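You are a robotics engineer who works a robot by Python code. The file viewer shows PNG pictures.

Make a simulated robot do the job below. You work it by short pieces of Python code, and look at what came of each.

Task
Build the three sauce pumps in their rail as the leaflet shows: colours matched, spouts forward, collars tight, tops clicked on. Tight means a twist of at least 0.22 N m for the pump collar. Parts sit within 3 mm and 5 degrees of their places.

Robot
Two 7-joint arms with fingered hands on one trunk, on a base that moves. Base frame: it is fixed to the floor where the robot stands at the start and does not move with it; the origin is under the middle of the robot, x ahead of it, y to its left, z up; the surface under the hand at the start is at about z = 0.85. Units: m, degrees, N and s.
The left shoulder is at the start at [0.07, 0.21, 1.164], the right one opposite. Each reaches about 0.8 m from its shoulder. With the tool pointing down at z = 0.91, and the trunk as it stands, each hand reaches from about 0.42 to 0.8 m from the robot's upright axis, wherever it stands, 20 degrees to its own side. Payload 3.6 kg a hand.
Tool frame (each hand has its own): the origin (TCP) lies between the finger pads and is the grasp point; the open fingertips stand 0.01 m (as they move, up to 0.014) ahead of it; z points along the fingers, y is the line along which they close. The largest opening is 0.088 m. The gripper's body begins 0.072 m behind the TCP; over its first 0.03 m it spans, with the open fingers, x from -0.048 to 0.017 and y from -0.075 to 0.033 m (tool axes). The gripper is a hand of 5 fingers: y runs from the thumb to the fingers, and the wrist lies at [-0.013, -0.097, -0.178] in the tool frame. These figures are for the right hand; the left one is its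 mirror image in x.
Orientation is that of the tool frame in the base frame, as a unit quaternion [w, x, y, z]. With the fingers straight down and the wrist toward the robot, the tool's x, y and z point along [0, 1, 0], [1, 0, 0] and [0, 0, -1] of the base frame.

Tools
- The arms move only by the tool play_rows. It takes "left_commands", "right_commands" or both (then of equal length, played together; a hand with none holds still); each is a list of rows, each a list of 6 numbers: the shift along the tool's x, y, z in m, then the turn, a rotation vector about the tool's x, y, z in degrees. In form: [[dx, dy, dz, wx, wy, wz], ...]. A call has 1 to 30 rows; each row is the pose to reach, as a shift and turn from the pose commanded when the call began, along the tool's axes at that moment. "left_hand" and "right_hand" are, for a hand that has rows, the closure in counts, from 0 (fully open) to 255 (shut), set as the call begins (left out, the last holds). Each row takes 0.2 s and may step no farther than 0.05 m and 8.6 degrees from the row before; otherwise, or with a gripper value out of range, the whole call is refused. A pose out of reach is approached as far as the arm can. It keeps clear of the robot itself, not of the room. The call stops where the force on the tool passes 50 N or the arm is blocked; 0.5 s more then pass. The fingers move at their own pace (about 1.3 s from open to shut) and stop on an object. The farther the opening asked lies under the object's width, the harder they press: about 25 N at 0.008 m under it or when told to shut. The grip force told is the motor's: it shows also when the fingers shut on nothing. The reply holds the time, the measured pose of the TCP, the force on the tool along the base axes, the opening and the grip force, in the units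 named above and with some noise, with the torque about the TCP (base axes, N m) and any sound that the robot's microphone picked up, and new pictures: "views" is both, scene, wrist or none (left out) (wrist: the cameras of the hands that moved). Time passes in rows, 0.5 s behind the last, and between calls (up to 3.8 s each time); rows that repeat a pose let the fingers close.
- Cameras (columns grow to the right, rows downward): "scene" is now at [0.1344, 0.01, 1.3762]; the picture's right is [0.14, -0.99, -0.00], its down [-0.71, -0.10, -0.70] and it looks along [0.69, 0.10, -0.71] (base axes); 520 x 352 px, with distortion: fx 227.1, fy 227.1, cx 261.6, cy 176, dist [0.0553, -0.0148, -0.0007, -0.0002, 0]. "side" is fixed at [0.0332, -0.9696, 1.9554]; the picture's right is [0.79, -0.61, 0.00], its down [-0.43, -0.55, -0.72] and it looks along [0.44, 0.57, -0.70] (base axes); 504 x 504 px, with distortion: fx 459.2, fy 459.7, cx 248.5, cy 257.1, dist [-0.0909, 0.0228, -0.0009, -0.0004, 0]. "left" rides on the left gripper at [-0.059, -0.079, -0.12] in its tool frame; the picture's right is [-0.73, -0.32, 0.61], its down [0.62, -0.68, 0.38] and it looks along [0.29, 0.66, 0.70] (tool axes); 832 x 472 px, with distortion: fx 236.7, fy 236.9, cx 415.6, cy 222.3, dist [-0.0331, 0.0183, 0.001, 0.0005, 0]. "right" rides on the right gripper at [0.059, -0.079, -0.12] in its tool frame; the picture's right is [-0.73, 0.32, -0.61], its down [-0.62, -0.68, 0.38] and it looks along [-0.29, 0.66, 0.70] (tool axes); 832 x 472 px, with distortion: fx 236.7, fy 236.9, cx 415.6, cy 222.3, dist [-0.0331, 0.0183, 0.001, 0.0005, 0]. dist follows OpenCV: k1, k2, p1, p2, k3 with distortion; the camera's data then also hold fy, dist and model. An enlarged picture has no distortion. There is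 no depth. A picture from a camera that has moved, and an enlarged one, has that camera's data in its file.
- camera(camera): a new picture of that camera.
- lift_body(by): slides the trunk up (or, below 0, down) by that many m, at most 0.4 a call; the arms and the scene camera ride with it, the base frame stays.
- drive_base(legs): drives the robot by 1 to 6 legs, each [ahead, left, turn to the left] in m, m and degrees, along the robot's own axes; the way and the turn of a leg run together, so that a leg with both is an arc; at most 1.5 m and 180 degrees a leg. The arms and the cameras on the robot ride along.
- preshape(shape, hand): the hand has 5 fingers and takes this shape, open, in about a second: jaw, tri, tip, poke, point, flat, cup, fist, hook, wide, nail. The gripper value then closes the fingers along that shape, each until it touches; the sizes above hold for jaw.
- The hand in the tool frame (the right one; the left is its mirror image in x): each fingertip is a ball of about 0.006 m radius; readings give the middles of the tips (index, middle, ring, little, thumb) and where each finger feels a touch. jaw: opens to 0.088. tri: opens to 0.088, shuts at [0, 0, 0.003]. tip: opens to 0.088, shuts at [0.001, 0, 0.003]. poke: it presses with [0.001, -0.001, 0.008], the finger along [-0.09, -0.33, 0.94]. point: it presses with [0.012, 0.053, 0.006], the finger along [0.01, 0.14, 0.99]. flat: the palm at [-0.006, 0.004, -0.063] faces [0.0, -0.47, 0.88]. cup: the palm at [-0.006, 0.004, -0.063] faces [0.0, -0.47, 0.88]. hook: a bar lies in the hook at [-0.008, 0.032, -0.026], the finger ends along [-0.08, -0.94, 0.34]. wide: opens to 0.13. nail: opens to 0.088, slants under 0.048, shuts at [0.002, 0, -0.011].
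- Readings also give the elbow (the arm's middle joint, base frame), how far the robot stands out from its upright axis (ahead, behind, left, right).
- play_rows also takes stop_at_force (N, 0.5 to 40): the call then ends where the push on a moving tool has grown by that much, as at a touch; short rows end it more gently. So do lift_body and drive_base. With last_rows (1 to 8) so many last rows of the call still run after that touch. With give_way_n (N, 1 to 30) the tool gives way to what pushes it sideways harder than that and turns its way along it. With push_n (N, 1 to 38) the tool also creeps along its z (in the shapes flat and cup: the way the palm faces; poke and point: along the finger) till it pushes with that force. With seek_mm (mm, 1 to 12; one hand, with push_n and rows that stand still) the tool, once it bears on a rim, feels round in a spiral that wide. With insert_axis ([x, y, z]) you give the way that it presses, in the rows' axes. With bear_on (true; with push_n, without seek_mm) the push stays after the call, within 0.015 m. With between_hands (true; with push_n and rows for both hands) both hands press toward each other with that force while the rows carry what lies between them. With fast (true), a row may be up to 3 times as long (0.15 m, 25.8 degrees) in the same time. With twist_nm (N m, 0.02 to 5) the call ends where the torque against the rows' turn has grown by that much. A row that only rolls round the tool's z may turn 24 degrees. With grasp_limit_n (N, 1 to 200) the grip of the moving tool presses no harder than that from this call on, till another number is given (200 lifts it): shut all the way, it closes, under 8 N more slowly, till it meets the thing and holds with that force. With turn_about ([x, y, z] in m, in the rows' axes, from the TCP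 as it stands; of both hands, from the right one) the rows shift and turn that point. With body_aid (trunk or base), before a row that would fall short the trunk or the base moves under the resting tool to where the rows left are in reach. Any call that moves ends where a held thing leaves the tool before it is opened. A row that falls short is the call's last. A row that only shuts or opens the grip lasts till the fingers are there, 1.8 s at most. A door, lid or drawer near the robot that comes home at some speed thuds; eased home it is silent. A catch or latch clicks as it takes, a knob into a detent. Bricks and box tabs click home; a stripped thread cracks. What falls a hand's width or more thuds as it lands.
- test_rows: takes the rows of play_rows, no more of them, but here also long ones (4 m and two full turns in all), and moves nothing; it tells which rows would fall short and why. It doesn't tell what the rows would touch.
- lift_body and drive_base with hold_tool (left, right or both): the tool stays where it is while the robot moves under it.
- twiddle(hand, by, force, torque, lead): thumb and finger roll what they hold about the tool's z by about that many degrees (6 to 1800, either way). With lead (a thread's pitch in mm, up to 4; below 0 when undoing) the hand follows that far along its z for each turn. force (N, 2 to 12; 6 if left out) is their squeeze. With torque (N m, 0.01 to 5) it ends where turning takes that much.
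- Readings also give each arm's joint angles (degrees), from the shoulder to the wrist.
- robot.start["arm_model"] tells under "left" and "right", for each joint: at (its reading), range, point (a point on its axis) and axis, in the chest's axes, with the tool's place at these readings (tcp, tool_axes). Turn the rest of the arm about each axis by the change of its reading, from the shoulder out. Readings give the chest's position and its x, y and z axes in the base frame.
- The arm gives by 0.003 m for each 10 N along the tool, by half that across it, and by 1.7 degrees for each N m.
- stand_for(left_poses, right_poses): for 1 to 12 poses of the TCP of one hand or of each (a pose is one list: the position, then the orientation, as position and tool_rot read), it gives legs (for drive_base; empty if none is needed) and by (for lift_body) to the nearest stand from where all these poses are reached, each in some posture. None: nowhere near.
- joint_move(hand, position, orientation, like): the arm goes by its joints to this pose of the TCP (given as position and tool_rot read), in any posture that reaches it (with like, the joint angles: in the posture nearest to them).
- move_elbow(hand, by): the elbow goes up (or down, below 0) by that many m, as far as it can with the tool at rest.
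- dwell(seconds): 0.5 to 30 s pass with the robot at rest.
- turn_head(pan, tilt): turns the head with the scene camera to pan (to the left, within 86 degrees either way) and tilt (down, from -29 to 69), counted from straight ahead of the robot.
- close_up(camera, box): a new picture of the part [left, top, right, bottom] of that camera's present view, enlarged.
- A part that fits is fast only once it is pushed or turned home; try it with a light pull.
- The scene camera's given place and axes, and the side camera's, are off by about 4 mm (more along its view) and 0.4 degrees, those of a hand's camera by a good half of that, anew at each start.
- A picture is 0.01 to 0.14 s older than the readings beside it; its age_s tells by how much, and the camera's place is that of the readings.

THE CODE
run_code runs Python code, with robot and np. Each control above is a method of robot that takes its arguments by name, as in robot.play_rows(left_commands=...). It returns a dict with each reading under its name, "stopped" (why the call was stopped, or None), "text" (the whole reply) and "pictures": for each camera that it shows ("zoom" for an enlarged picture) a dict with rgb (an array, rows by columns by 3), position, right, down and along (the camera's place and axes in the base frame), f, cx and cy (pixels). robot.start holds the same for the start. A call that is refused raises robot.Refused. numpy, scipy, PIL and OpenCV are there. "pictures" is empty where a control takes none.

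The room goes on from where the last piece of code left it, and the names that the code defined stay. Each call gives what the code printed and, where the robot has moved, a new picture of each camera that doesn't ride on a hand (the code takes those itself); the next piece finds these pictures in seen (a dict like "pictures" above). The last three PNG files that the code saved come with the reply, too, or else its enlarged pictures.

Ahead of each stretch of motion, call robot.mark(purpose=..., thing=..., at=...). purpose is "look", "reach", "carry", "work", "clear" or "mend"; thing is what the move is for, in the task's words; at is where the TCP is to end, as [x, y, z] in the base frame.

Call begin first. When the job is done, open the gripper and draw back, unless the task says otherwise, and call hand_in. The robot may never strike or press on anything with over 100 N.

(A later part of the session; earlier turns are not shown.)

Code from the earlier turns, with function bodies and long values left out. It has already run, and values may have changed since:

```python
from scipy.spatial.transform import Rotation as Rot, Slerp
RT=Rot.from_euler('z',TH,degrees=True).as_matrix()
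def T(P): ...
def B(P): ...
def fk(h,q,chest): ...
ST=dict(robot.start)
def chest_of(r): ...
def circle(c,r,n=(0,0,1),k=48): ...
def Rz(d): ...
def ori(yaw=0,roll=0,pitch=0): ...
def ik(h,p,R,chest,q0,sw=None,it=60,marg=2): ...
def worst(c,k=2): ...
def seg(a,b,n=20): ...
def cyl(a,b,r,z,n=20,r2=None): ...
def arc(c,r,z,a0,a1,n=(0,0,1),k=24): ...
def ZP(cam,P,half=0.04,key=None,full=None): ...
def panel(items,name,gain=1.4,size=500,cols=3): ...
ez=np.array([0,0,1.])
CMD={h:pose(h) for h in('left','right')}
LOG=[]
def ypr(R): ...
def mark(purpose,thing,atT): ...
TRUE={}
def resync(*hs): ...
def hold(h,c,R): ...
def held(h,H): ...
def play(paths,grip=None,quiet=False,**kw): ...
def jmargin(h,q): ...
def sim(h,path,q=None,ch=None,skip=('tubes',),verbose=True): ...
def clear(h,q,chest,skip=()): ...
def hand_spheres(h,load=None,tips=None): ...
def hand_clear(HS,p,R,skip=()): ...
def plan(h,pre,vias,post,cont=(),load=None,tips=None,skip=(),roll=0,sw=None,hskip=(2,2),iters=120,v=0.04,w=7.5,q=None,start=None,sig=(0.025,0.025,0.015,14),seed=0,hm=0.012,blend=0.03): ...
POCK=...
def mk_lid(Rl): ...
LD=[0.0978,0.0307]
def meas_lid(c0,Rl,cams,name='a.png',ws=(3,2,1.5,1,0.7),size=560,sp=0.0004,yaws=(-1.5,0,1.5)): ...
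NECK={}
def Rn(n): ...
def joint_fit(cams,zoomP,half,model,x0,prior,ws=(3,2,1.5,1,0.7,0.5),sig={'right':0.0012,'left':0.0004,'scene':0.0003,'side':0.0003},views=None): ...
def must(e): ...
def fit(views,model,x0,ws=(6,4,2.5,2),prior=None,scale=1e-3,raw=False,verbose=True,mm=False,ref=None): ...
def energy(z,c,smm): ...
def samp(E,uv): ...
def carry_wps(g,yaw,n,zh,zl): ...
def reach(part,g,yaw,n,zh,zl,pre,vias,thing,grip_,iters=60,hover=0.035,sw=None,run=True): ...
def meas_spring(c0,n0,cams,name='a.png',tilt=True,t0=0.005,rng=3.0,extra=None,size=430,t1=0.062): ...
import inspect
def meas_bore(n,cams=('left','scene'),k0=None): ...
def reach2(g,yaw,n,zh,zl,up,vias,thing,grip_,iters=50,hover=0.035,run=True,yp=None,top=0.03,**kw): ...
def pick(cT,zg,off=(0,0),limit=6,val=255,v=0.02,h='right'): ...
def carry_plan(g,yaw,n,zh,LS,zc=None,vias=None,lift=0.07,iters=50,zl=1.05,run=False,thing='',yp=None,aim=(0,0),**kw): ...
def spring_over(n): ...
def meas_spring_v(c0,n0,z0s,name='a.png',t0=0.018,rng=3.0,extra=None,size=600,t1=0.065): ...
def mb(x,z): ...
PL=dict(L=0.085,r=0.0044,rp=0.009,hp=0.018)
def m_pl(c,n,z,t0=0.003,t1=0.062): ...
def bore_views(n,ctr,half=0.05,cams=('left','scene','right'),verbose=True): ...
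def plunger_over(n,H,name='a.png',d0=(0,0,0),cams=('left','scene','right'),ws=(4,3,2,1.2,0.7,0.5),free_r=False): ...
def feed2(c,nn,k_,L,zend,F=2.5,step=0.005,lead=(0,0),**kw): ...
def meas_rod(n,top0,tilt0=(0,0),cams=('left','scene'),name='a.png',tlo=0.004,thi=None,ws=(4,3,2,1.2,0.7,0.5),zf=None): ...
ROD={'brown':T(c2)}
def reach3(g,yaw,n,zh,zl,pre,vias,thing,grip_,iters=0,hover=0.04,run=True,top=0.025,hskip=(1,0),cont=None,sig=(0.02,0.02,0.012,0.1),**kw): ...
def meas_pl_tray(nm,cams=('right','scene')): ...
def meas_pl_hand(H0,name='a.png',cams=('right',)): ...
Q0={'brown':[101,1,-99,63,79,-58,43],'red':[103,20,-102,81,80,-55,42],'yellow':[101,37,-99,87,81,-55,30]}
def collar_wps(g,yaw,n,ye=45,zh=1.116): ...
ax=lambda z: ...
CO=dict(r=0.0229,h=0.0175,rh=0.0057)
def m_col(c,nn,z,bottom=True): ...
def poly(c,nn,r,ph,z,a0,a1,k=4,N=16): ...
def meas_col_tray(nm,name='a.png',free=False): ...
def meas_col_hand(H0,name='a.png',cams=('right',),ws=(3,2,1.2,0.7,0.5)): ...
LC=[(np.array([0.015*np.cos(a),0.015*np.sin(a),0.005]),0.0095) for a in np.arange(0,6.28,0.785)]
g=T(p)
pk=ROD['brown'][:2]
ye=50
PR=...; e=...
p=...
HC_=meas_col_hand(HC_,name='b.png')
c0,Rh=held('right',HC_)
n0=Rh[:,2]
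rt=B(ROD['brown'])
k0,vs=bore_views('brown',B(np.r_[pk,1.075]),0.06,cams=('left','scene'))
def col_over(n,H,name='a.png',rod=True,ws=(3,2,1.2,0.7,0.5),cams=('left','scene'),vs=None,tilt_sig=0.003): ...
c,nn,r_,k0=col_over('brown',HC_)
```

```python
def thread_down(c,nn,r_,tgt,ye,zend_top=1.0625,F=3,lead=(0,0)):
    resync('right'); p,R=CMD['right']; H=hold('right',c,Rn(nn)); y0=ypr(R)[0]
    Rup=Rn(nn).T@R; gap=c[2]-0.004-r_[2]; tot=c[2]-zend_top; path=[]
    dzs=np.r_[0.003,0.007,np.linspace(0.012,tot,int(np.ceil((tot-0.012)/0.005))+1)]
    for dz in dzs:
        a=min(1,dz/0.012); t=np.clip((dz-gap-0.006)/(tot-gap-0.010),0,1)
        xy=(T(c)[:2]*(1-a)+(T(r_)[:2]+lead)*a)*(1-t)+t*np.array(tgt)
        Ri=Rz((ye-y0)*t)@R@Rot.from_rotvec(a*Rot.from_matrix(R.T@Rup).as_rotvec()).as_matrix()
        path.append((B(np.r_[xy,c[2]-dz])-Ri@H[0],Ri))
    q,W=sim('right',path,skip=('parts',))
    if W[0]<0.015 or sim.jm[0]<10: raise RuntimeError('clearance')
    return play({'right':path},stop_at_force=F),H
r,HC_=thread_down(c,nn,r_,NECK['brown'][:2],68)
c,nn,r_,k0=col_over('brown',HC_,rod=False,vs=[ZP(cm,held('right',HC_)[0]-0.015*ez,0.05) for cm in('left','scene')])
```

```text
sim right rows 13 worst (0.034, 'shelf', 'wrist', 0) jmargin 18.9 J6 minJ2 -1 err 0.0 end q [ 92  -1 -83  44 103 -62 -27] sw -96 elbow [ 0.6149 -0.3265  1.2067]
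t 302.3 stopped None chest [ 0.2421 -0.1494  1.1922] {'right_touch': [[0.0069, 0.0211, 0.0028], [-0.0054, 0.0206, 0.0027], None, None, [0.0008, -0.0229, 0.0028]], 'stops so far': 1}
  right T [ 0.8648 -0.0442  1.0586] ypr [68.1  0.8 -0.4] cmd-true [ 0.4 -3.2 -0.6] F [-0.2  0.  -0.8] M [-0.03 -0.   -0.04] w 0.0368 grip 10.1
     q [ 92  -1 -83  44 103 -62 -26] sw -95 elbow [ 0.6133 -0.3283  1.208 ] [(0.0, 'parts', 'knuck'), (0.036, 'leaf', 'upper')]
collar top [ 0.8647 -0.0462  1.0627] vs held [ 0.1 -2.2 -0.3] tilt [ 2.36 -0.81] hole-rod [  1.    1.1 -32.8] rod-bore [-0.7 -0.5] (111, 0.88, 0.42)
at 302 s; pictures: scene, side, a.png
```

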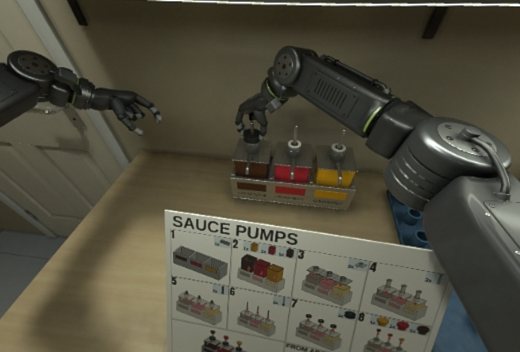

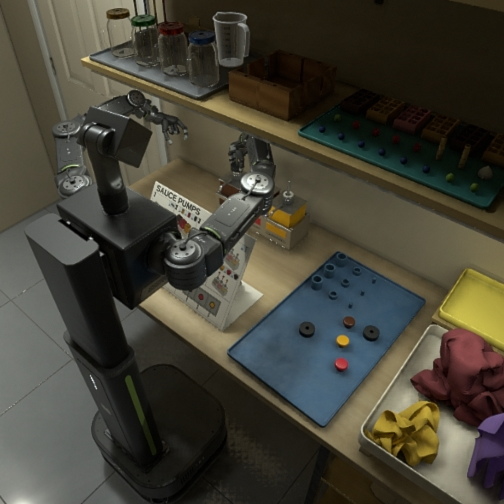

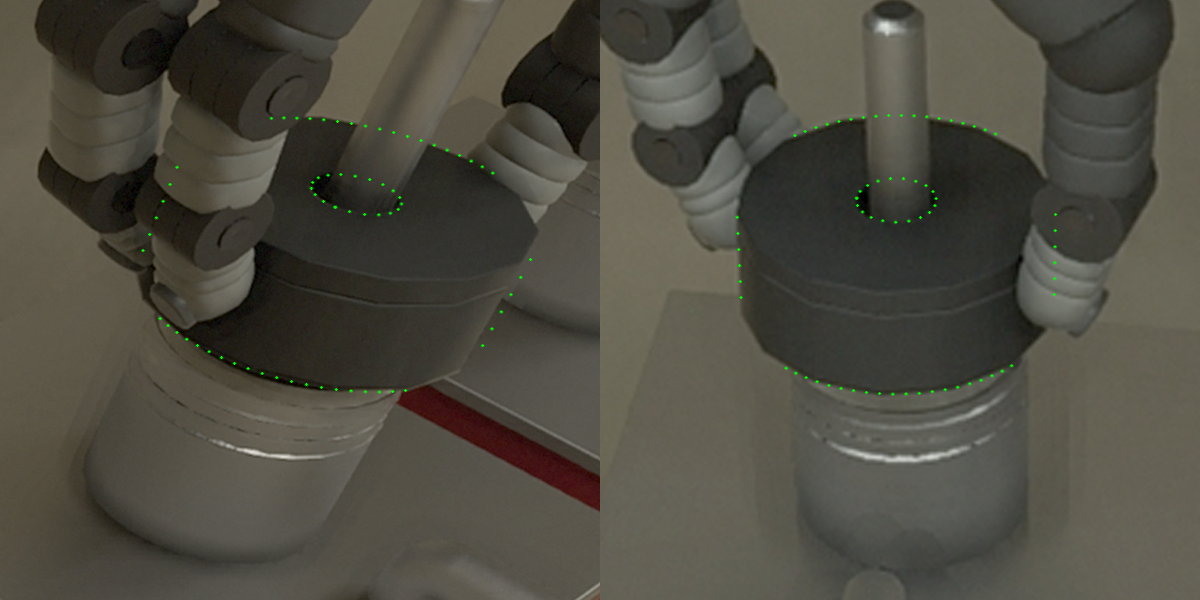

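```python
def col_neck(n,c0,n0=ez,name='a.png',cams=('left','scene'),ws=(2.5,2,1.2,0.7,0.5),nk=None,tilt_sig=0.004,size=600,verbose=True):
    nk=B(NECK[n] if nk is None else nk); 
    def X(x): return x[:3],Rot.from_rotvec([x[3]*10,x[4]*10,0]).as_matrix()@n0
    zb=c0[2]-CO['h']
    def m(x,z):
        c,nn=X(x); k_=np.r_[x[5:7],nk[2]]; rr=CO['r']
        a0,a1=(-15,75) if z['cam']=='left' else (-75,35)
        L=[arc(c,rr,z,a0,a1,nn,20),arc(c-0.004*nn,rr,z,a0,a1,nn,20),arc(c-CO['h']*nn,rr,z,-50,50,nn,20),arc(c,rr,z,195,225,nn,6),arc(c,rr,z,135,165,nn,6),arc(c,CO['rh'],z,-110,110,nn,14)]
        top=min(zb-0.012,1.026)
        L+=cyl(np.r_[k_[:2],max(top,1.015)],np.r_[k_[:2],1.010],0.018,z,10)+[arc(np.r_[k_[:2],1.0063],0.018,z,-70,70,k=16)]
        return L
    x,vs,mf,d=joint_fit(list(cams),np.array([c0,nk-0.03*ez]),0.032,m,np.r_[c0,0,0,nk[:2]],lambda x:np.r_[x[3:5]/tilt_sig,(x[5:7]-nk[:2])/0.002],ws=ws)
    c,nn=X(x); k_=np.r_[x[5:7],nk[2]]; bot=c-CO['h']*nn
    if verbose: print('collar top',T(c),'tilt',np.round(np.degrees(T(nn)[:2]),2),'bottom-neck',np.round(T(bot-k_)*1000,2),'neck',T(k_),fit.q,np.round(T(d)*1000,1).tolist())
    if name: panel([(z,(c+k_)/2-0.012*ez,0.042,mf) for z in vs],name,size=size,gain=1.8)
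    return c,nn,k_
c,nn,k_=col_neck('brown',c)
```

```text
collar top [ 0.865  -0.0459  1.0622] tilt [ 2.35 -0.59] bottom-neck [-0.97  1.42  6.95] neck [ 0.8653 -0.0471  1.0373] (234, 0.9, 0.32) [[0.0, -0.4, 0.5], [-0.0, 0.2, 0.1]]
at 302 s; pictures: a.png
```

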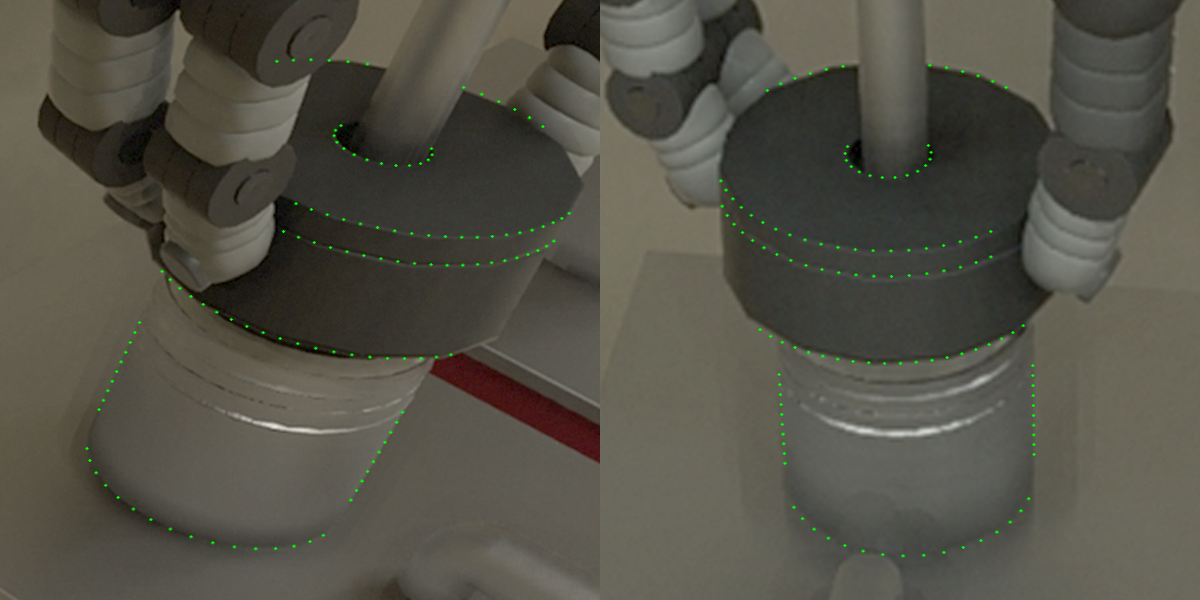

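```python
def seat_collar(c,nn,k_,depth=0.016,F=3,lead=(0,0),pre=0.0005):
    resync('right'); p,R=CMD['right']; H=hold('right',c,Rn(nn)); Rup=Rn(nn).T@R; path=[]
    for a,dz in [(0.6,0.0),(1,pre)]+[(1,d) for d in np.arange(0.003,depth+1e-6,0.003)]:
        Ri=R@Rot.from_rotvec(a*Rot.from_matrix(R.T@Rup).as_rotvec()).as_matrix(); xy=T(c)[:2]*(1-a)+a*(T(k_)[:2]+lead)
        path.append((B(np.r_[xy,c[2]-dz])-Ri@H[0],Ri))
    return play({'right':path},stop_at_force=F),H
r,HC_=seat_collar(c,nn,k_,depth=0.018)
c0,Rh=held('right',HC_)
c,nn,k_=col_neck('brown',c0,Rh[:,2])
```

```text
t 304.3 stopped stopped in row 8 (right hand): the force on the tool changed by as much as was asked; the commanded pose now lies on the row's line, as far along as the tool got chest [ 0.2419 -0.1495  1.1921] {'right_touch': [[0.0069, 0.021, 0.0023], [-0.0061, 0.0214, 0.0029], None, None, [0.0008, -0.0229, 0.002]], 'stops so far': 1, 'stopped in row 8 (right hand)': "the force on the tool changed by as much as was asked; the commanded pose now lies on the row's line, as far along as the tool got"}
  right T [ 0.8654 -0.0477  1.0486] ypr [68.1 -1.5 -0.8] cmd-true [0. 0. 0.] F [-0.1 -0.3 -0.1] M [-0.03  0.01 -0.02] w 0.0375 grip 10.5
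     q [ 91   1 -84  48 100 -59 -24] sw -95 elbow [ 0.6139 -0.3382  1.2051] [(-0.008, 'parts', 'knuck'), (0.032, 'leaf', 'upper')]
collar top [ 0.8652 -0.0473  1.0528] tilt [0.51 0.03] bottom-neck [-0.23  0.02 -2.54] neck [ 0.8652 -0.0473  1.0373] (237, 0.93, 0.27) [[-0.0, -0.4, 0.6], [0.0, 0.2, 0.0]]
at 304 s; pictures: scene, side, a.png
```

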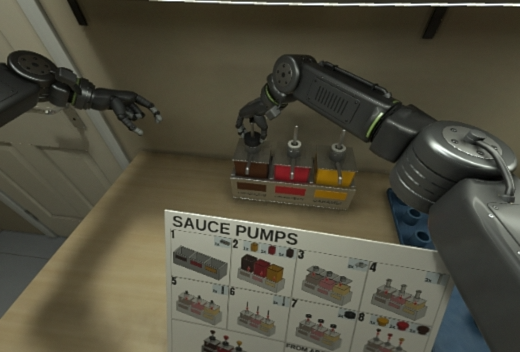

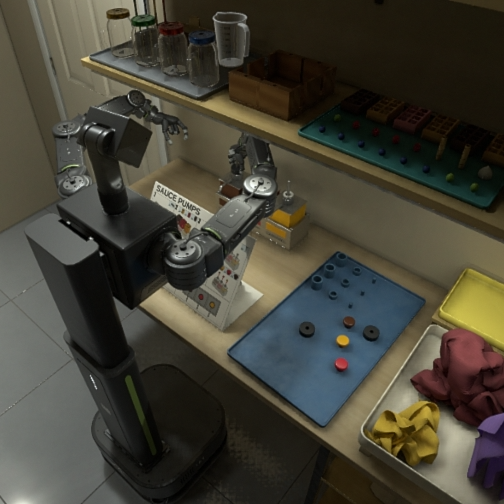

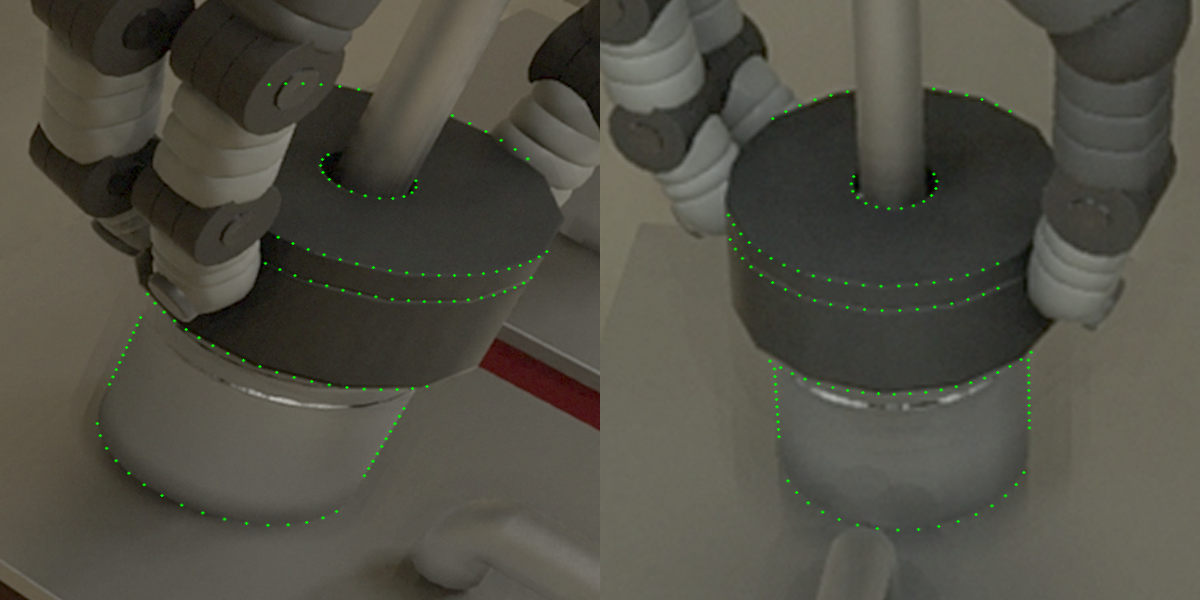

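```python
ch=chest_of(ST); qn=np.array(ST['right_joint angles'],float)
def yaw_range(q0,pT,y0,jm_min=11,cl=0.028):
    res=[]
    for sg in(1,-1):
        q=q0.copy(); y=y0; last=(y0,None)
        while abs(y-y0)<200:
            y+=4*sg; q,ep,er,s=ik('right',B(pT),ori(y),ch,q,None,marg=0.5); w=worst(clear('right',q,ch,('parts',)),1)[0]; jm=jmargin('right',q)
            if ep>0.001 or w[0]<cl or jm[0]<jm_min: last=(y-4*sg,(w[:2],f'J{jm[1]}:{jm[0]:.0f}')); break
        res.append(last)
    return res
for n in NECK:
    pT=np.r_[NECK[n][:2],1.047]
    for sw in (92,84,76,68,60):
        q0,ep,er,s=ik('right',B(pT),ori(40),ch,Q0[n],-sw,it=150)
        rr=yaw_range(q0,pT,40); print(n,sw,'elbow z',round(fk('right',q0,ch)[2][3][2],3),rr[0][0]-rr[1][0],rr)
print('now',yaw_range(qn,T(TRUE['right'][0]),68))
```

```text
brown 92 elbow z 1.205 44 [(52, ((0.026, 'leaf'), 'J6:21')), (8, ((0.048, 'leaf'), 'J6:10'))]
brown 84 elbow z 1.222 80 [(80, ((0.033, 'leaf'), 'J6:7')), (0, ((0.065, 'leaf'), 'J6:10'))]
brown 76 elbow z 1.239 88 [(80, ((0.034, 'leaf'), 'J6:8')), (-8, ((0.051, 'led'), 'J6:11'))]
brown 68 elbow z 1.256 84 [(80, ((0.036, 'leaf'), 'J6:9')), (-4, ((0.034, 'led'), 'J2:11'))]
brown 60 elbow z 1.271 48 [(80, ((0.037, 'leaf'), 'J6:10')), (32, ((0.026, 'led'), 'J2:20'))]
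red 92 elbow z 1.204 60 [(68, ((0.027, 'leaf'), 'J6:14')), (8, ((0.052, 'leaf'), 'J6:10'))]
red 84 elbow z 1.226 84 [(80, ((0.028, 'leaf'), 'J6:9')), (-4, ((0.054, 'led'), 'J6:9'))]
red 76 elbow z 1.248 100 [(84, ((0.033, 'leaf'), 'J6:8')), (-16, ((0.028, 'led'), 'J6:9'))]
red 68 elbow z 1.27 56 [(84, ((0.039, 'leaf'), 'J6:9')), (28, ((0.025, 'led'), 'J3:28'))]
red 60 elbow z 1.29 44 [(84, ((0.044, 'leaf'), 'J6:11')), (40, ((0.022, 'led'), 'J3:25'))]
yellow 92 elbow z 1.203 72 [(72, ((0.059, 'leaf'), 'J6:9')), (0, ((0.069, 'jars'), 'J6:9'))]
yellow 84 elbow z 1.228 84 [(76, ((0.063, 'leaf'), 'J6:9')), (-8, ((0.056, 'led'), 'J6:11'))]
yellow 76 elbow z 1.252 88 [(80, ((0.065, 'leaf'), 'J6:8')), (-8, ((0.027, 'led'), 'J6:19'))]
yellow 68 elbow z 1.275 52 [(80, ((0.069, 'jars'), 'J6:10')), (28, ((0.024, 'led'), 'J3:21'))]
yellow 60 elbow z 1.296 44 [(84, ((0.069, 'jars'), 'J6:8')), (40, ((0.021, 'led'), 'J3:18'))]
now [(80, ((0.034, 'leaf'), 'J6:7')), (-4, ((0.061, 'led'), 'J6:9'))]
at 304 s; pictures: none, as the robot has not moved
```

```python
def turn_about_axis(cT,deg,step=8.0,dz=0.0,h='right'):
    p,R=CMD[h]; c=B(np.r_[cT[:2],T(p)[2]]); n=int(np.ceil(abs(deg)/step)); out=[]
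    for i in range(1,n+1):
        Q=Rz(deg*i/n); out.append((c+Q@(p-c)-ez*dz*i/n,Q@R))
    return out
mark('work','collar of the chocolate pump',np.r_[T(k_)[:2],1.047])
resync('right'); path=turn_about_axis(T(c),-70)
q,W=sim('right',path,skip=('parts',))
r=play({'right':path},push_n=3,twist_nm=0.15)
print(r['text'][:200])
c,nn,k_=col_neck('brown',c-0.0006*ez,ez)
```

```text
sim right rows 9 worst (0.035, 'leaf', 'upper', 0) jmargin 11.4 J6 minJ2 -7 err 0.0 end q [ 103   -7 -105   58   73  -70   72] sw -69 elbow [ 0.6035 -0.2946  1.2512]
t 306.7 stopped None chest [ 0.2416 -0.1494  1.1922] {'right_touch': [[0.0064, 0.0211, 0.0034], [-0.0055, 0.0197, 0.0027], None, None, [0.0001, -0.0242, 0.0023]], 'stops so far': 1}
  right T [ 0.8651 -0.048   1.0478] ypr [-1.8 -1.4 -0.8] cmd-true [0. 0. 0.] F [ 0.1 -0.7  3. ] M [0.04 0.01 0.02] w 0.0382 grip 10.5
     q [ 100   -6 -100   59   68  -72   72] sw -75 elbow [ 0.6033 -0.3037  1.2424] [(-0.01, 'parts', 'knuck'), (0.062, 'leaf', 'upper')]
t: 306.7
left_position: [0.7549, 0.3803, 1.0918]
left_tool_rot: [0.239, 0.678, 0.65, -0.246]
left_wrist_force: [0.0, 0.7, -0.5]
left_wrist_torque: [-0.03, 0.0, 0.01]
left_width: 0.0492
left_finger_for
collar top [ 0.8647 -0.0465  1.0525] tilt [ 0.21 -0.31] bottom-neck [-0.46  0.74 -2.81] neck [ 0.8651 -0.0472  1.0373] (227, 0.86, 0.33) [[-0.0, -0.4, 0.5], [0.0, 0.2, 0.1]]
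at 307 s; pictures: scene, side, a.png
```

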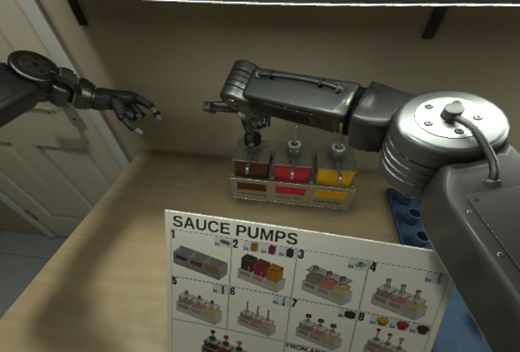

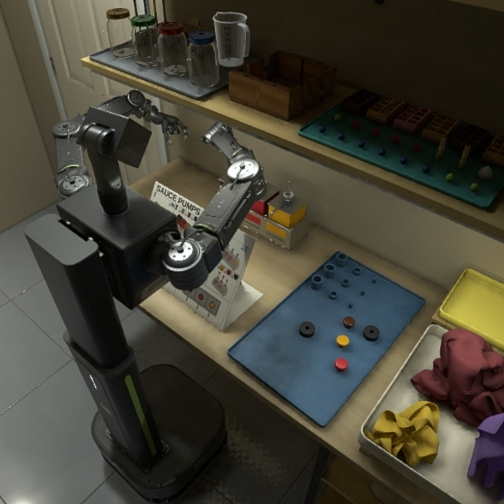

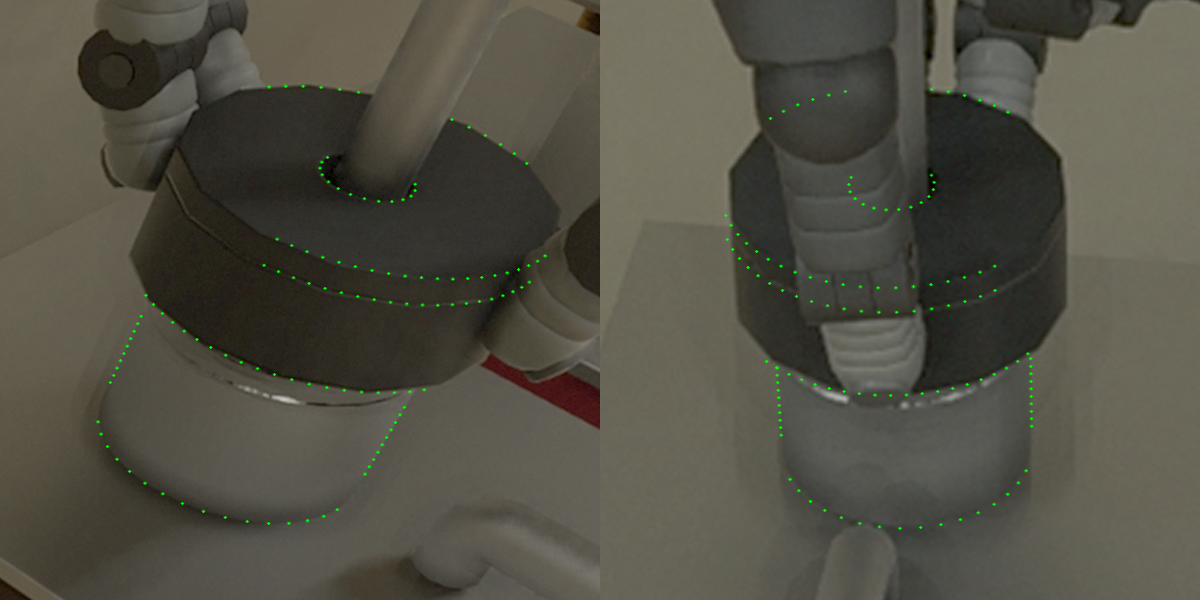

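```python
def col_z(n,z0,name=None,cams=('left',)):
    nk=B(NECK[n]); c0=np.r_[nk[:2],z0]; vs=[ZP(cm,c0-0.015*ez,0.04) for cm in cams]
    def m(x,z):
        c=x[:3]; rr=CO['r']; a0,a1=(-15,65) if z['cam']=='left' else (-75,35)
        return [arc(c,rr,z,a0,a1,k=24),arc(c-0.004*ez,rr,z,a0,a1,k=24),arc(c-CO['h']*ez,rr,z,-45,50,k=24),arc(c,CO['rh'],z,-110,110,k=20)]+cyl(np.r_[x[:2]+x[3:5],1.016],np.r_[x[:2]+x[3:5],1.010],0.018,z,10)+[arc(np.r_[x[:2]+x[3:5],1.0063+x[5]],0.018,z,-70,70,k=20)]
    d=B([0,1,0])
    x=fit(vs,m,np.r_[c0,0,0,0],ws=(1.5,1,0.6,0.4),mm=True,verbose=False,prior=lambda x:np.r_[(x[:2]-c0[:2])/0.002,((x[:3]-c0)@d)/0.0001,x[3]/0.0003,x[4]/0.00005,x[5]/0.003])
    if name: panel([(z,c0-0.015*ez,0.04,(lambda zc:m(x,zc))) for z in vs],name,size=600,gain=1.8)
    return x[2]-x[5],x[2],T(x[:3])[:2]
def roll_rows(p,R,deg,step=20.0,dz=0.0):
    n=int(np.ceil(abs(deg)/step-1e-6)); return [(p+R[:,2]*dz*i/n,R@Rz(-deg*i/n)) for i in range(1,n+1)]
def swing_back(n,ztop,y1=76,op=100,off=(0,0),quiet=True):
    resync('right'); p,R=CMD['right']; y=ypr(R)[0]; p1=B(np.r_[NECK[n][:2]+off,ztop-0.0028]); R1=ori(y)
    path=[(p,R),(p1,R1)] if Rot.from_matrix(R.T@R1).magnitude()>0.012 or np.linalg.norm(p-p1)>0.002 else [(p,R)]
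    path+=roll_rows(*path[-1],y1-y)
    q,W=sim('right',path,skip=('parts',),verbose=not quiet)
    if W[0]<0.02 or sim.jm[0]<8.5: raise RuntimeError(f'{W} {sim.jm}')
    return play({'right':path},grip={'right':op},quiet=quiet)
def stroke(n,ztop,y0=0,step=20,lim=10,tw=0.12,off=(0,0),quiet=True,dz=0.0,**kw):
    resync('right'); p,R=CMD['right']; y=ypr(R)[0]; p1=B(np.r_[NECK[n][:2]+off,ztop-0.0028]); R1=ori(y)
    path=[(p1,R1),(p1,R1)]+roll_rows(p1,R1,y0-y,step,dz)
    q,W=sim('right',path,skip=('parts',),verbose=not quiet)
    if W[0]<0.02 or sim.jm[0]<8.5: raise RuntimeError(f'{W} {sim.jm}')
    return play({'right':path},grip={'right':255},grasp_limit_n=lim,twist_nm=tw,quiet=quiet,**kw)
z1=col_z('brown',1.0522,'b.png'); print(z1)
r=swing_back('brown',1.0522,quiet=False); print(col_z('brown',1.0522))
```

```text
(np.float64(1.0519801768056254), np.float64(1.0527962946970548), array([ 0.8649, -0.0472]))
  sim right rows 6 worst (0.029, 'leaf', 'upper', 5) jmargin 9.0 J6 minJ2 -6 err 0.0 end q [ 90  -5 -79  35 104 -67 -40] sw -100 elbow [ 0.6109 -0.3053  1.1995]
t 309.4 stopped None chest [ 0.2426 -0.1486  1.1959] {'stops so far': 1}
  right T [ 0.8644 -0.0456  1.0487] ypr [76.2 -0.   0. ] cmd-true [ 0.5 -1.7  0.7] F [1.5 0.4 1.1] M [ 0.02  0.02 -0.01] w 0.0523 grip 0.1
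     q [ 90  -4 -80  37 105 -66 -39] sw -99 elbow [ 0.6092 -0.3156  1.203 ] [(-0.006, 'parts', 'knuck'), (0.033, 'leaf', 'upper')]
(np.float64(1.051952145437376), np.float64(1.0530565791128275), array([ 0.8648, -0.0472]))
at 309 s; pictures: scene, side, b.png
```

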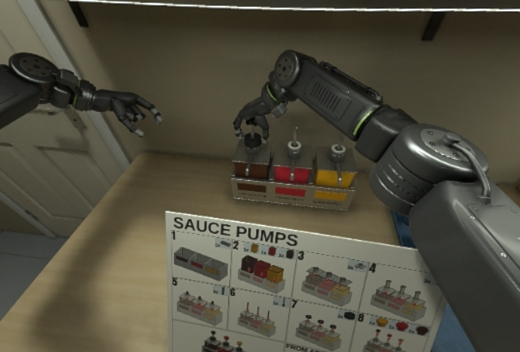

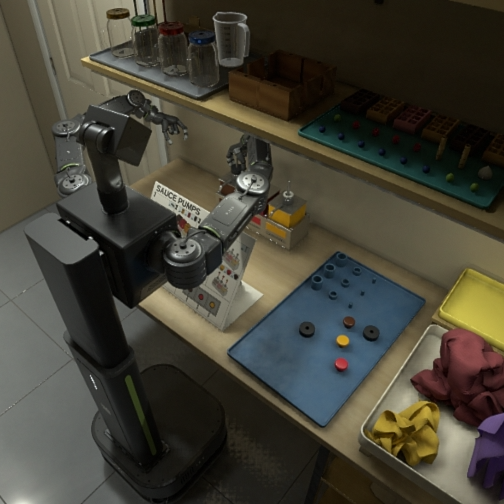

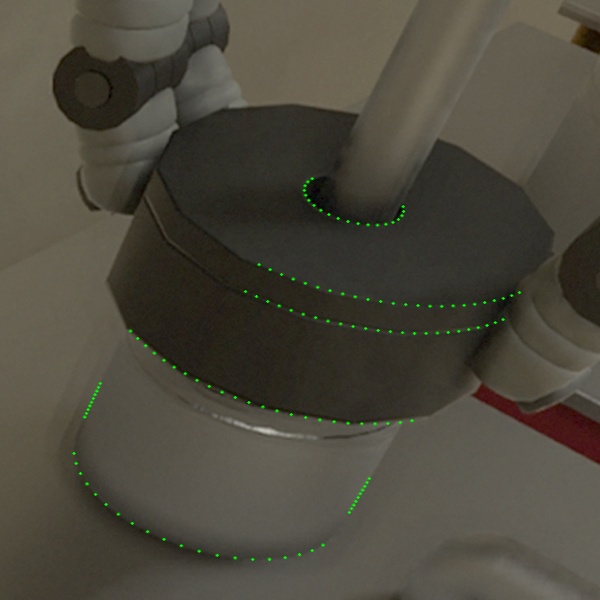

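```python
r=stroke('brown',1.0522,y0=1,quiet=False,dz=0.0006); print(r['text'][:100]); print(col_z('brown',1.0518,'a.png'))
```

```text
sim right rows 6 worst (0.032, 'leaf', 'upper', 0) jmargin 14.1 J6 minJ2 -5 err 0.0 end q [ 102   -5 -105   60   74  -67   70] sw -70 elbow [ 0.6064 -0.3038  1.2538]
t 311.2 stopped None chest [ 0.2426 -0.15    1.192 ] {'right_touch': [[0.0056, 0.022, 0.0031], [-0.0061, 0.0194, 0.0021], None, None, [0.0003, -0.0232, 0.0036]], 'stops so far': 1}
  right T [ 0.8659 -0.0492  1.0477] ypr [ 1.1  0.  -0.3] cmd-true [-1.   2.   1.1] F [-2.4 -3.   0.1] M [-0.03  0.02  0.02] w 0.0372 grip 10.4
     q [100  -4 -99  61  69 -70  70] sw -76 elbow [ 0.6063 -0.3127  1.2401] [(-0.007, 'parts', 'knuck'), (0.06, 'leaf', 'upper')]
t: 311.2
left_position: [0.7545, 0.3799, 1.0917]
left_tool_rot: [0.239, 0.678, 0.65, -0.246]
left_wr
(np.float64(1.0526395106456612), np.float64(1.053651566797792), array([ 0.865 , -0.0472]))
at 311 s; pictures: scene, side, a.png
```

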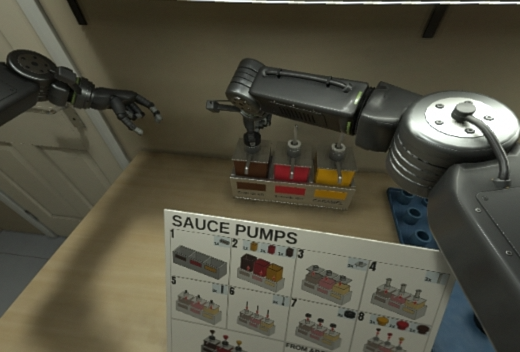

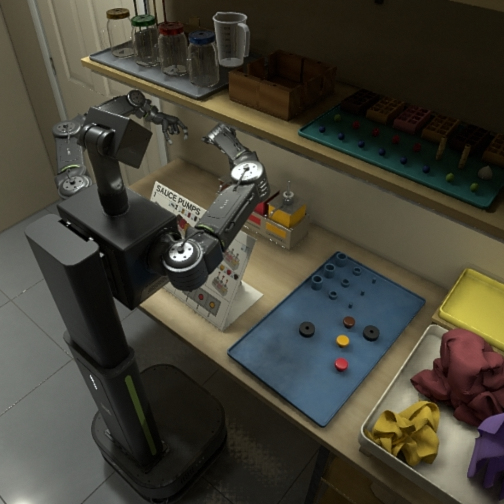

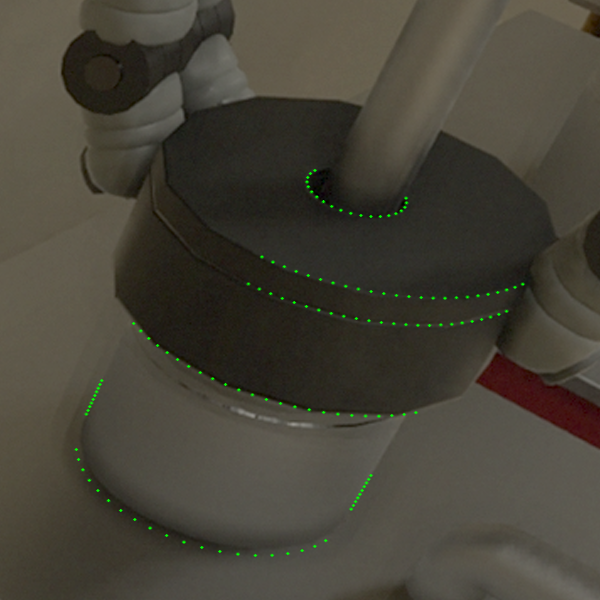

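```python
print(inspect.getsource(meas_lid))
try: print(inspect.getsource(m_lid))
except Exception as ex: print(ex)
c,nn,k_=col_neck('brown',B([0.865,-0.049,1.0515]),ez,nk=[0.865,-0.049,1.0373])
```

```text
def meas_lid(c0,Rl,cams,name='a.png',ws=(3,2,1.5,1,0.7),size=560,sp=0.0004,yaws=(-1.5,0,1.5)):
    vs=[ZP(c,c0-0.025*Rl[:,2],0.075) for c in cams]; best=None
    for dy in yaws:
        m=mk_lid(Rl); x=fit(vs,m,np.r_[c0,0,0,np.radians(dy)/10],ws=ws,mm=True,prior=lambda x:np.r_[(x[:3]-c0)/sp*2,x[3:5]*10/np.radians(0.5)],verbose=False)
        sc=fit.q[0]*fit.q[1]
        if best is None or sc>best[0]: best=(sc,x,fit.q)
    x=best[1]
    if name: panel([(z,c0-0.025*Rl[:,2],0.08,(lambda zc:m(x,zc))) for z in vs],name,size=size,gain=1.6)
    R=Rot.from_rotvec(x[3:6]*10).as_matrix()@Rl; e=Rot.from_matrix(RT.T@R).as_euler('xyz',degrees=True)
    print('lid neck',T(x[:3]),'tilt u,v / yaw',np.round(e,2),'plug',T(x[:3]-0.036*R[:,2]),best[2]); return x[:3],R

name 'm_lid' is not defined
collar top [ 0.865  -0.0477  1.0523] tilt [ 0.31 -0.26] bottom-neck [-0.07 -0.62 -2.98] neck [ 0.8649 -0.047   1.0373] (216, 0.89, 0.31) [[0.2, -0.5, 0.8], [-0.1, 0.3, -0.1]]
at 311 s; pictures: a.png
```

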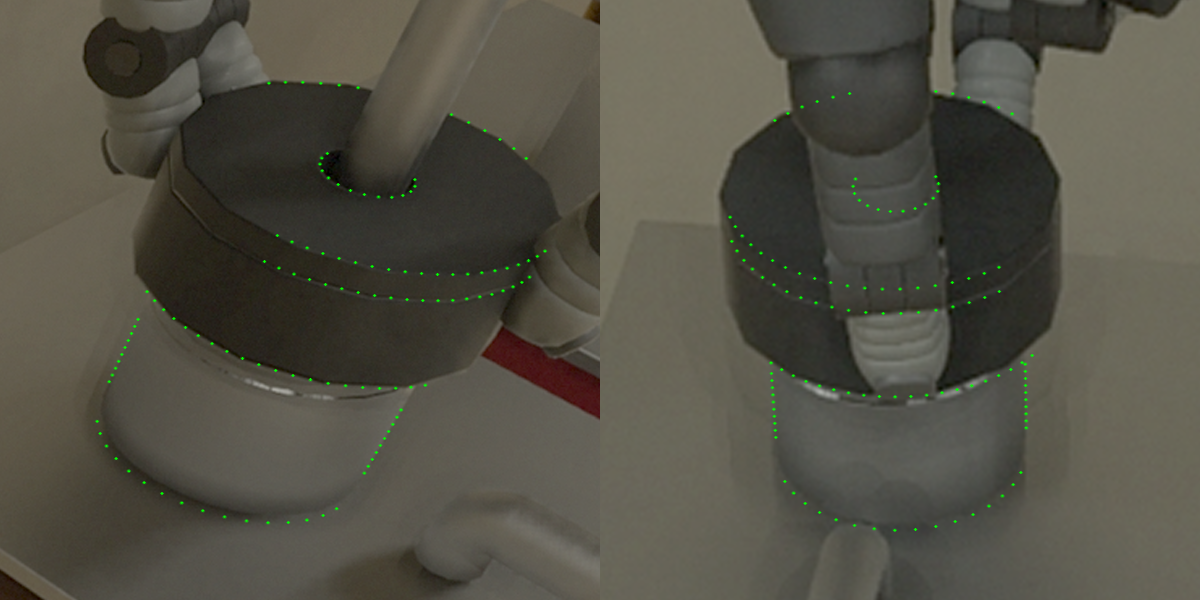

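```python
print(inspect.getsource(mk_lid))
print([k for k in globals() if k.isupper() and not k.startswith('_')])
c_,Rl=meas_lid(B(NECK['brown']),RT,['left','scene'],name='a.png',size=700,sp=0.003)
```

```text
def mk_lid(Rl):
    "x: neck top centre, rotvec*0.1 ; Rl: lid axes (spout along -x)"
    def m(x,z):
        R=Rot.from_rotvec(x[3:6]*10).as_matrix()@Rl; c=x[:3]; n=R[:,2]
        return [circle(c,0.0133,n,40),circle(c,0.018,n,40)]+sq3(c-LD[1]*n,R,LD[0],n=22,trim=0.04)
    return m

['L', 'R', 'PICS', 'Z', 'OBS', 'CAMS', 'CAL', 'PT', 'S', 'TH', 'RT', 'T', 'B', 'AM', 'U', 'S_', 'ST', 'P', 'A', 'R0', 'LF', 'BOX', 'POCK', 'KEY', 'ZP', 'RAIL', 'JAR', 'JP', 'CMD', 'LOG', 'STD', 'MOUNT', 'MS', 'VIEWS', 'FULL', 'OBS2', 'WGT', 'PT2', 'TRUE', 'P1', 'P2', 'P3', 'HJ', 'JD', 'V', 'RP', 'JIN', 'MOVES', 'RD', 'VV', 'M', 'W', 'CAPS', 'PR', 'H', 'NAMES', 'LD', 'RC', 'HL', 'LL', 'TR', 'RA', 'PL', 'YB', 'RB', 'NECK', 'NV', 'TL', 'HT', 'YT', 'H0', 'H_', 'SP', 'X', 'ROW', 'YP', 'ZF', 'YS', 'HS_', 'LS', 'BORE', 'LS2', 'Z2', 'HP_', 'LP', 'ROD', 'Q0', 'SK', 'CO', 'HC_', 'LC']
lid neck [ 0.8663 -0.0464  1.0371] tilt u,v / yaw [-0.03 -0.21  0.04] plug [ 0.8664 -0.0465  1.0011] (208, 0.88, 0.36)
at 311 s; pictures: a.png
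```

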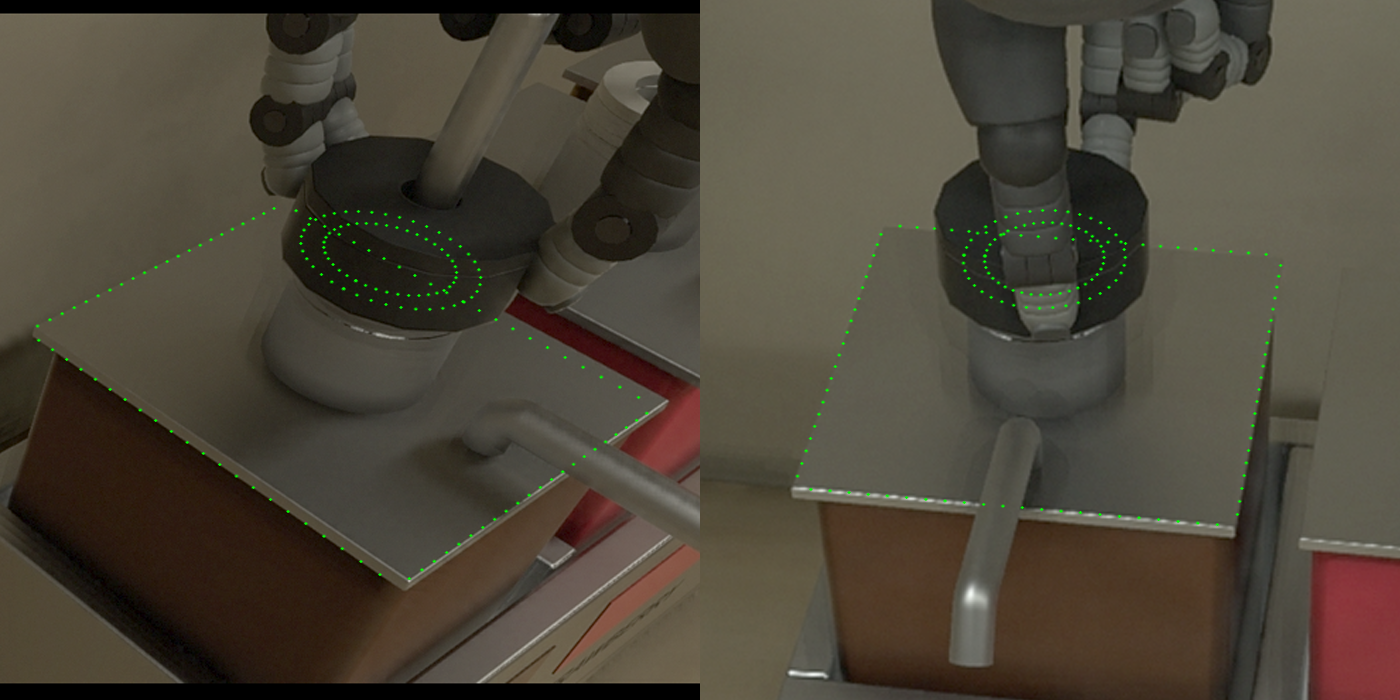

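```python
print(LD)
def pump_model(x,z,collar=True,occ=True):
    "x: neck-top centre(3), rotvec*0.1 (3), collar height over neck top"
    R=Rot.from_rotvec(x[3:6]*10).as_matrix()@RT; c=x[:3]; n=R[:,2]; a=LD[0]/2 if LD[0]>0.07 else LD[0]; o=c-LD[1]*n; L=[]
    P=lambda i,j,d=0:o+a*(i*R[:,0]+j*R[:,1])-d*n
    if z['cam']=='left':
        L+=[seg(P(-.95,1),P(.95,1),20),seg(P(-.95,1,0.002),P(.95,1,0.002),20),seg(P(1,.95),P(1,-0.3),12),seg(P(-.95,-1),P(-0.15,-1),12),seg(P(-1,.95,0.002),P(-1,0.1,0.002),10)]
    else:
        L+=[seg(P(-.95,1),P(.95,1),18),seg(P(-.95,-1),P(.95,-1),18),seg(P(-1,.95,0.002),P(-1,.2,0.002),10),seg(P(-1,-.2,0.002),P(-1,-.95,0.002),10),seg(P(1,.95),P(1,.7),4),seg(P(1,-.95),P(1,-.55),6)]
    if collar:
        t=c+x[6]*n; rr=CO['r']; a0,a1=(-15,60) if z['cam']=='left' else (-75,75)
        L+=[arc(t,rr,z,a0,a1,n,20),arc(t-0.004*n,rr,z,a0,a1,n,20),arc(t-CO['h']*n,rr,z,-45,50,n,20),arc(t,CO['rh'],z,-110,110,n,16)]
    return L
CSH={'left':B([0,-0.0004,0.0006]),'scene':B([0,0.0002,0])}
PS={}
def meas_pump(n,hc=None,name='a.png',ws=(1.5,1,0.6,0.4),yaw0=None,collar=True,cams=('left','scene'),size=650,x0=None,sh=None):
    x0=np.array(PS.get(n,np.r_[B(NECK[n]),0,0,0,0.015]) if x0 is None else x0)
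    if hc is not None: x0[6]=hc
    if yaw0 is not None: x0[5]=np.radians(yaw0)/10
    vs=[]; sh=sh or CSHn.get(n,CSH)
    for cm in cams:
        z=ZP(cm,x0[:3]-0.02*ez,0.072); z['position']=np.array(z['position'])-sh[cm]; vs.append(z)
    x=fit(vs,lambda x,z:pump_model(x,z,collar),x0,ws=ws,mm=True,verbose=False,prior=lambda x:np.r_[(x[:2]-x0[:2])/0.002,(x[2]-1.0373)/0.0005,x[3:5]*10/np.radians(0.6),(x[6]-x0[6])/0.002])
    e=np.degrees(T(x[3:6]*10)); print(n,'neck',T(x[:3]),'vs pocket',np.round((T(x[:3])[:2]-POCK[n])*1000,1),'tilt/yaw',np.round(e,2),'collar over neck',round(x[6]*1000,2),fit.q)
    if name: panel([(z,x0[:3]-0.02*ez,0.075,(lambda zc:pump_model(x,zc,collar))) for z in vs],name,size=size,gain=1.7)
    PS[n]=x; return x
CSHn={}
x=meas_pump('brown',hc=0.0145,size=750)
```

```text
[0.0978, 0.0307]
brown neck [ 0.865  -0.0471  1.0374] vs pocket [2.  3.1] tilt/yaw [ 0.37 -0.34  0.05] collar over neck 15.41 (256, 0.9, 0.35)
at 311 s; pictures: a.png
```

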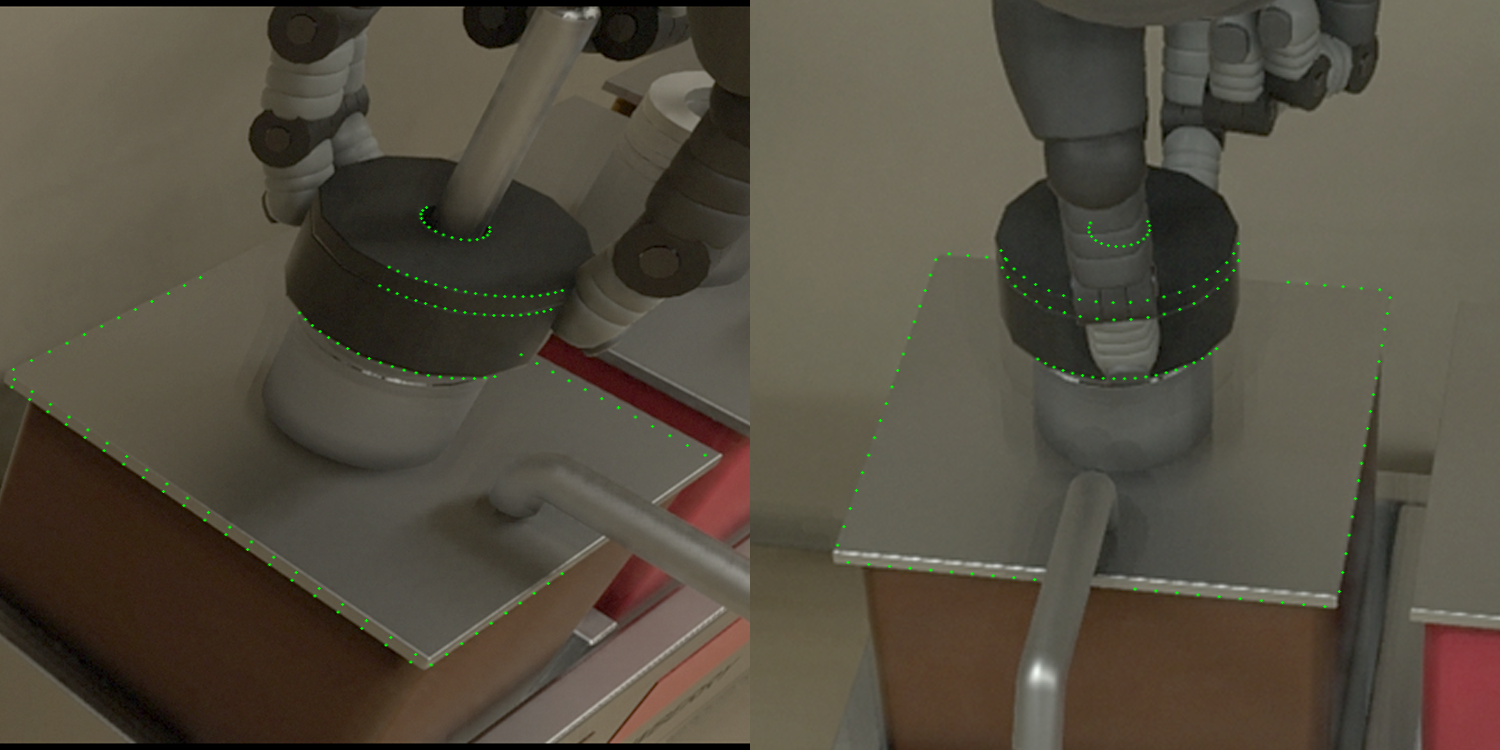

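```python
k0,vb=bore_views('red',B(NECK['red']),0.03,cams=('left','scene'))
k0,vb=bore_views('yellow',B(NECK['yellow']),0.03,cams=('left','scene'))
print([ (l['t'],np.round(T(l['right_wrist_force']),1).tolist()) for l in LOG[-5:]])
print(T(TRUE['left'][0]),ypr(TRUE['left'][1]))
```

```text
bore left [ 1.5 -0.2  1.3] (38, 0.97, 0.18)
  bore scene [ 1.   0.5 -0.5] (54, 1.0, 0.21)
  bore left [ 2.4 -0.7  1.4] (48, 0.98, 0.09)
  bore scene [ 1.3  0.4 -0.5] (54, 1.0, 0.11)
[(302.3, [-0.2, 0.0, -0.8]), (304.3, [-0.1, -0.3, -0.1]), (306.7, [0.1, -0.7, 3.0]), (309.4, [1.5, 0.4, 1.1]), (311.2, [-2.4, -3.0, 0.1])]
[0.8199 0.2012 1.0923] [-15.4684 -40.0455  -0.3951]
at 311 s; pictures: 1328_zoom.png, 1330_zoom.png, 1332_zoom.png
```

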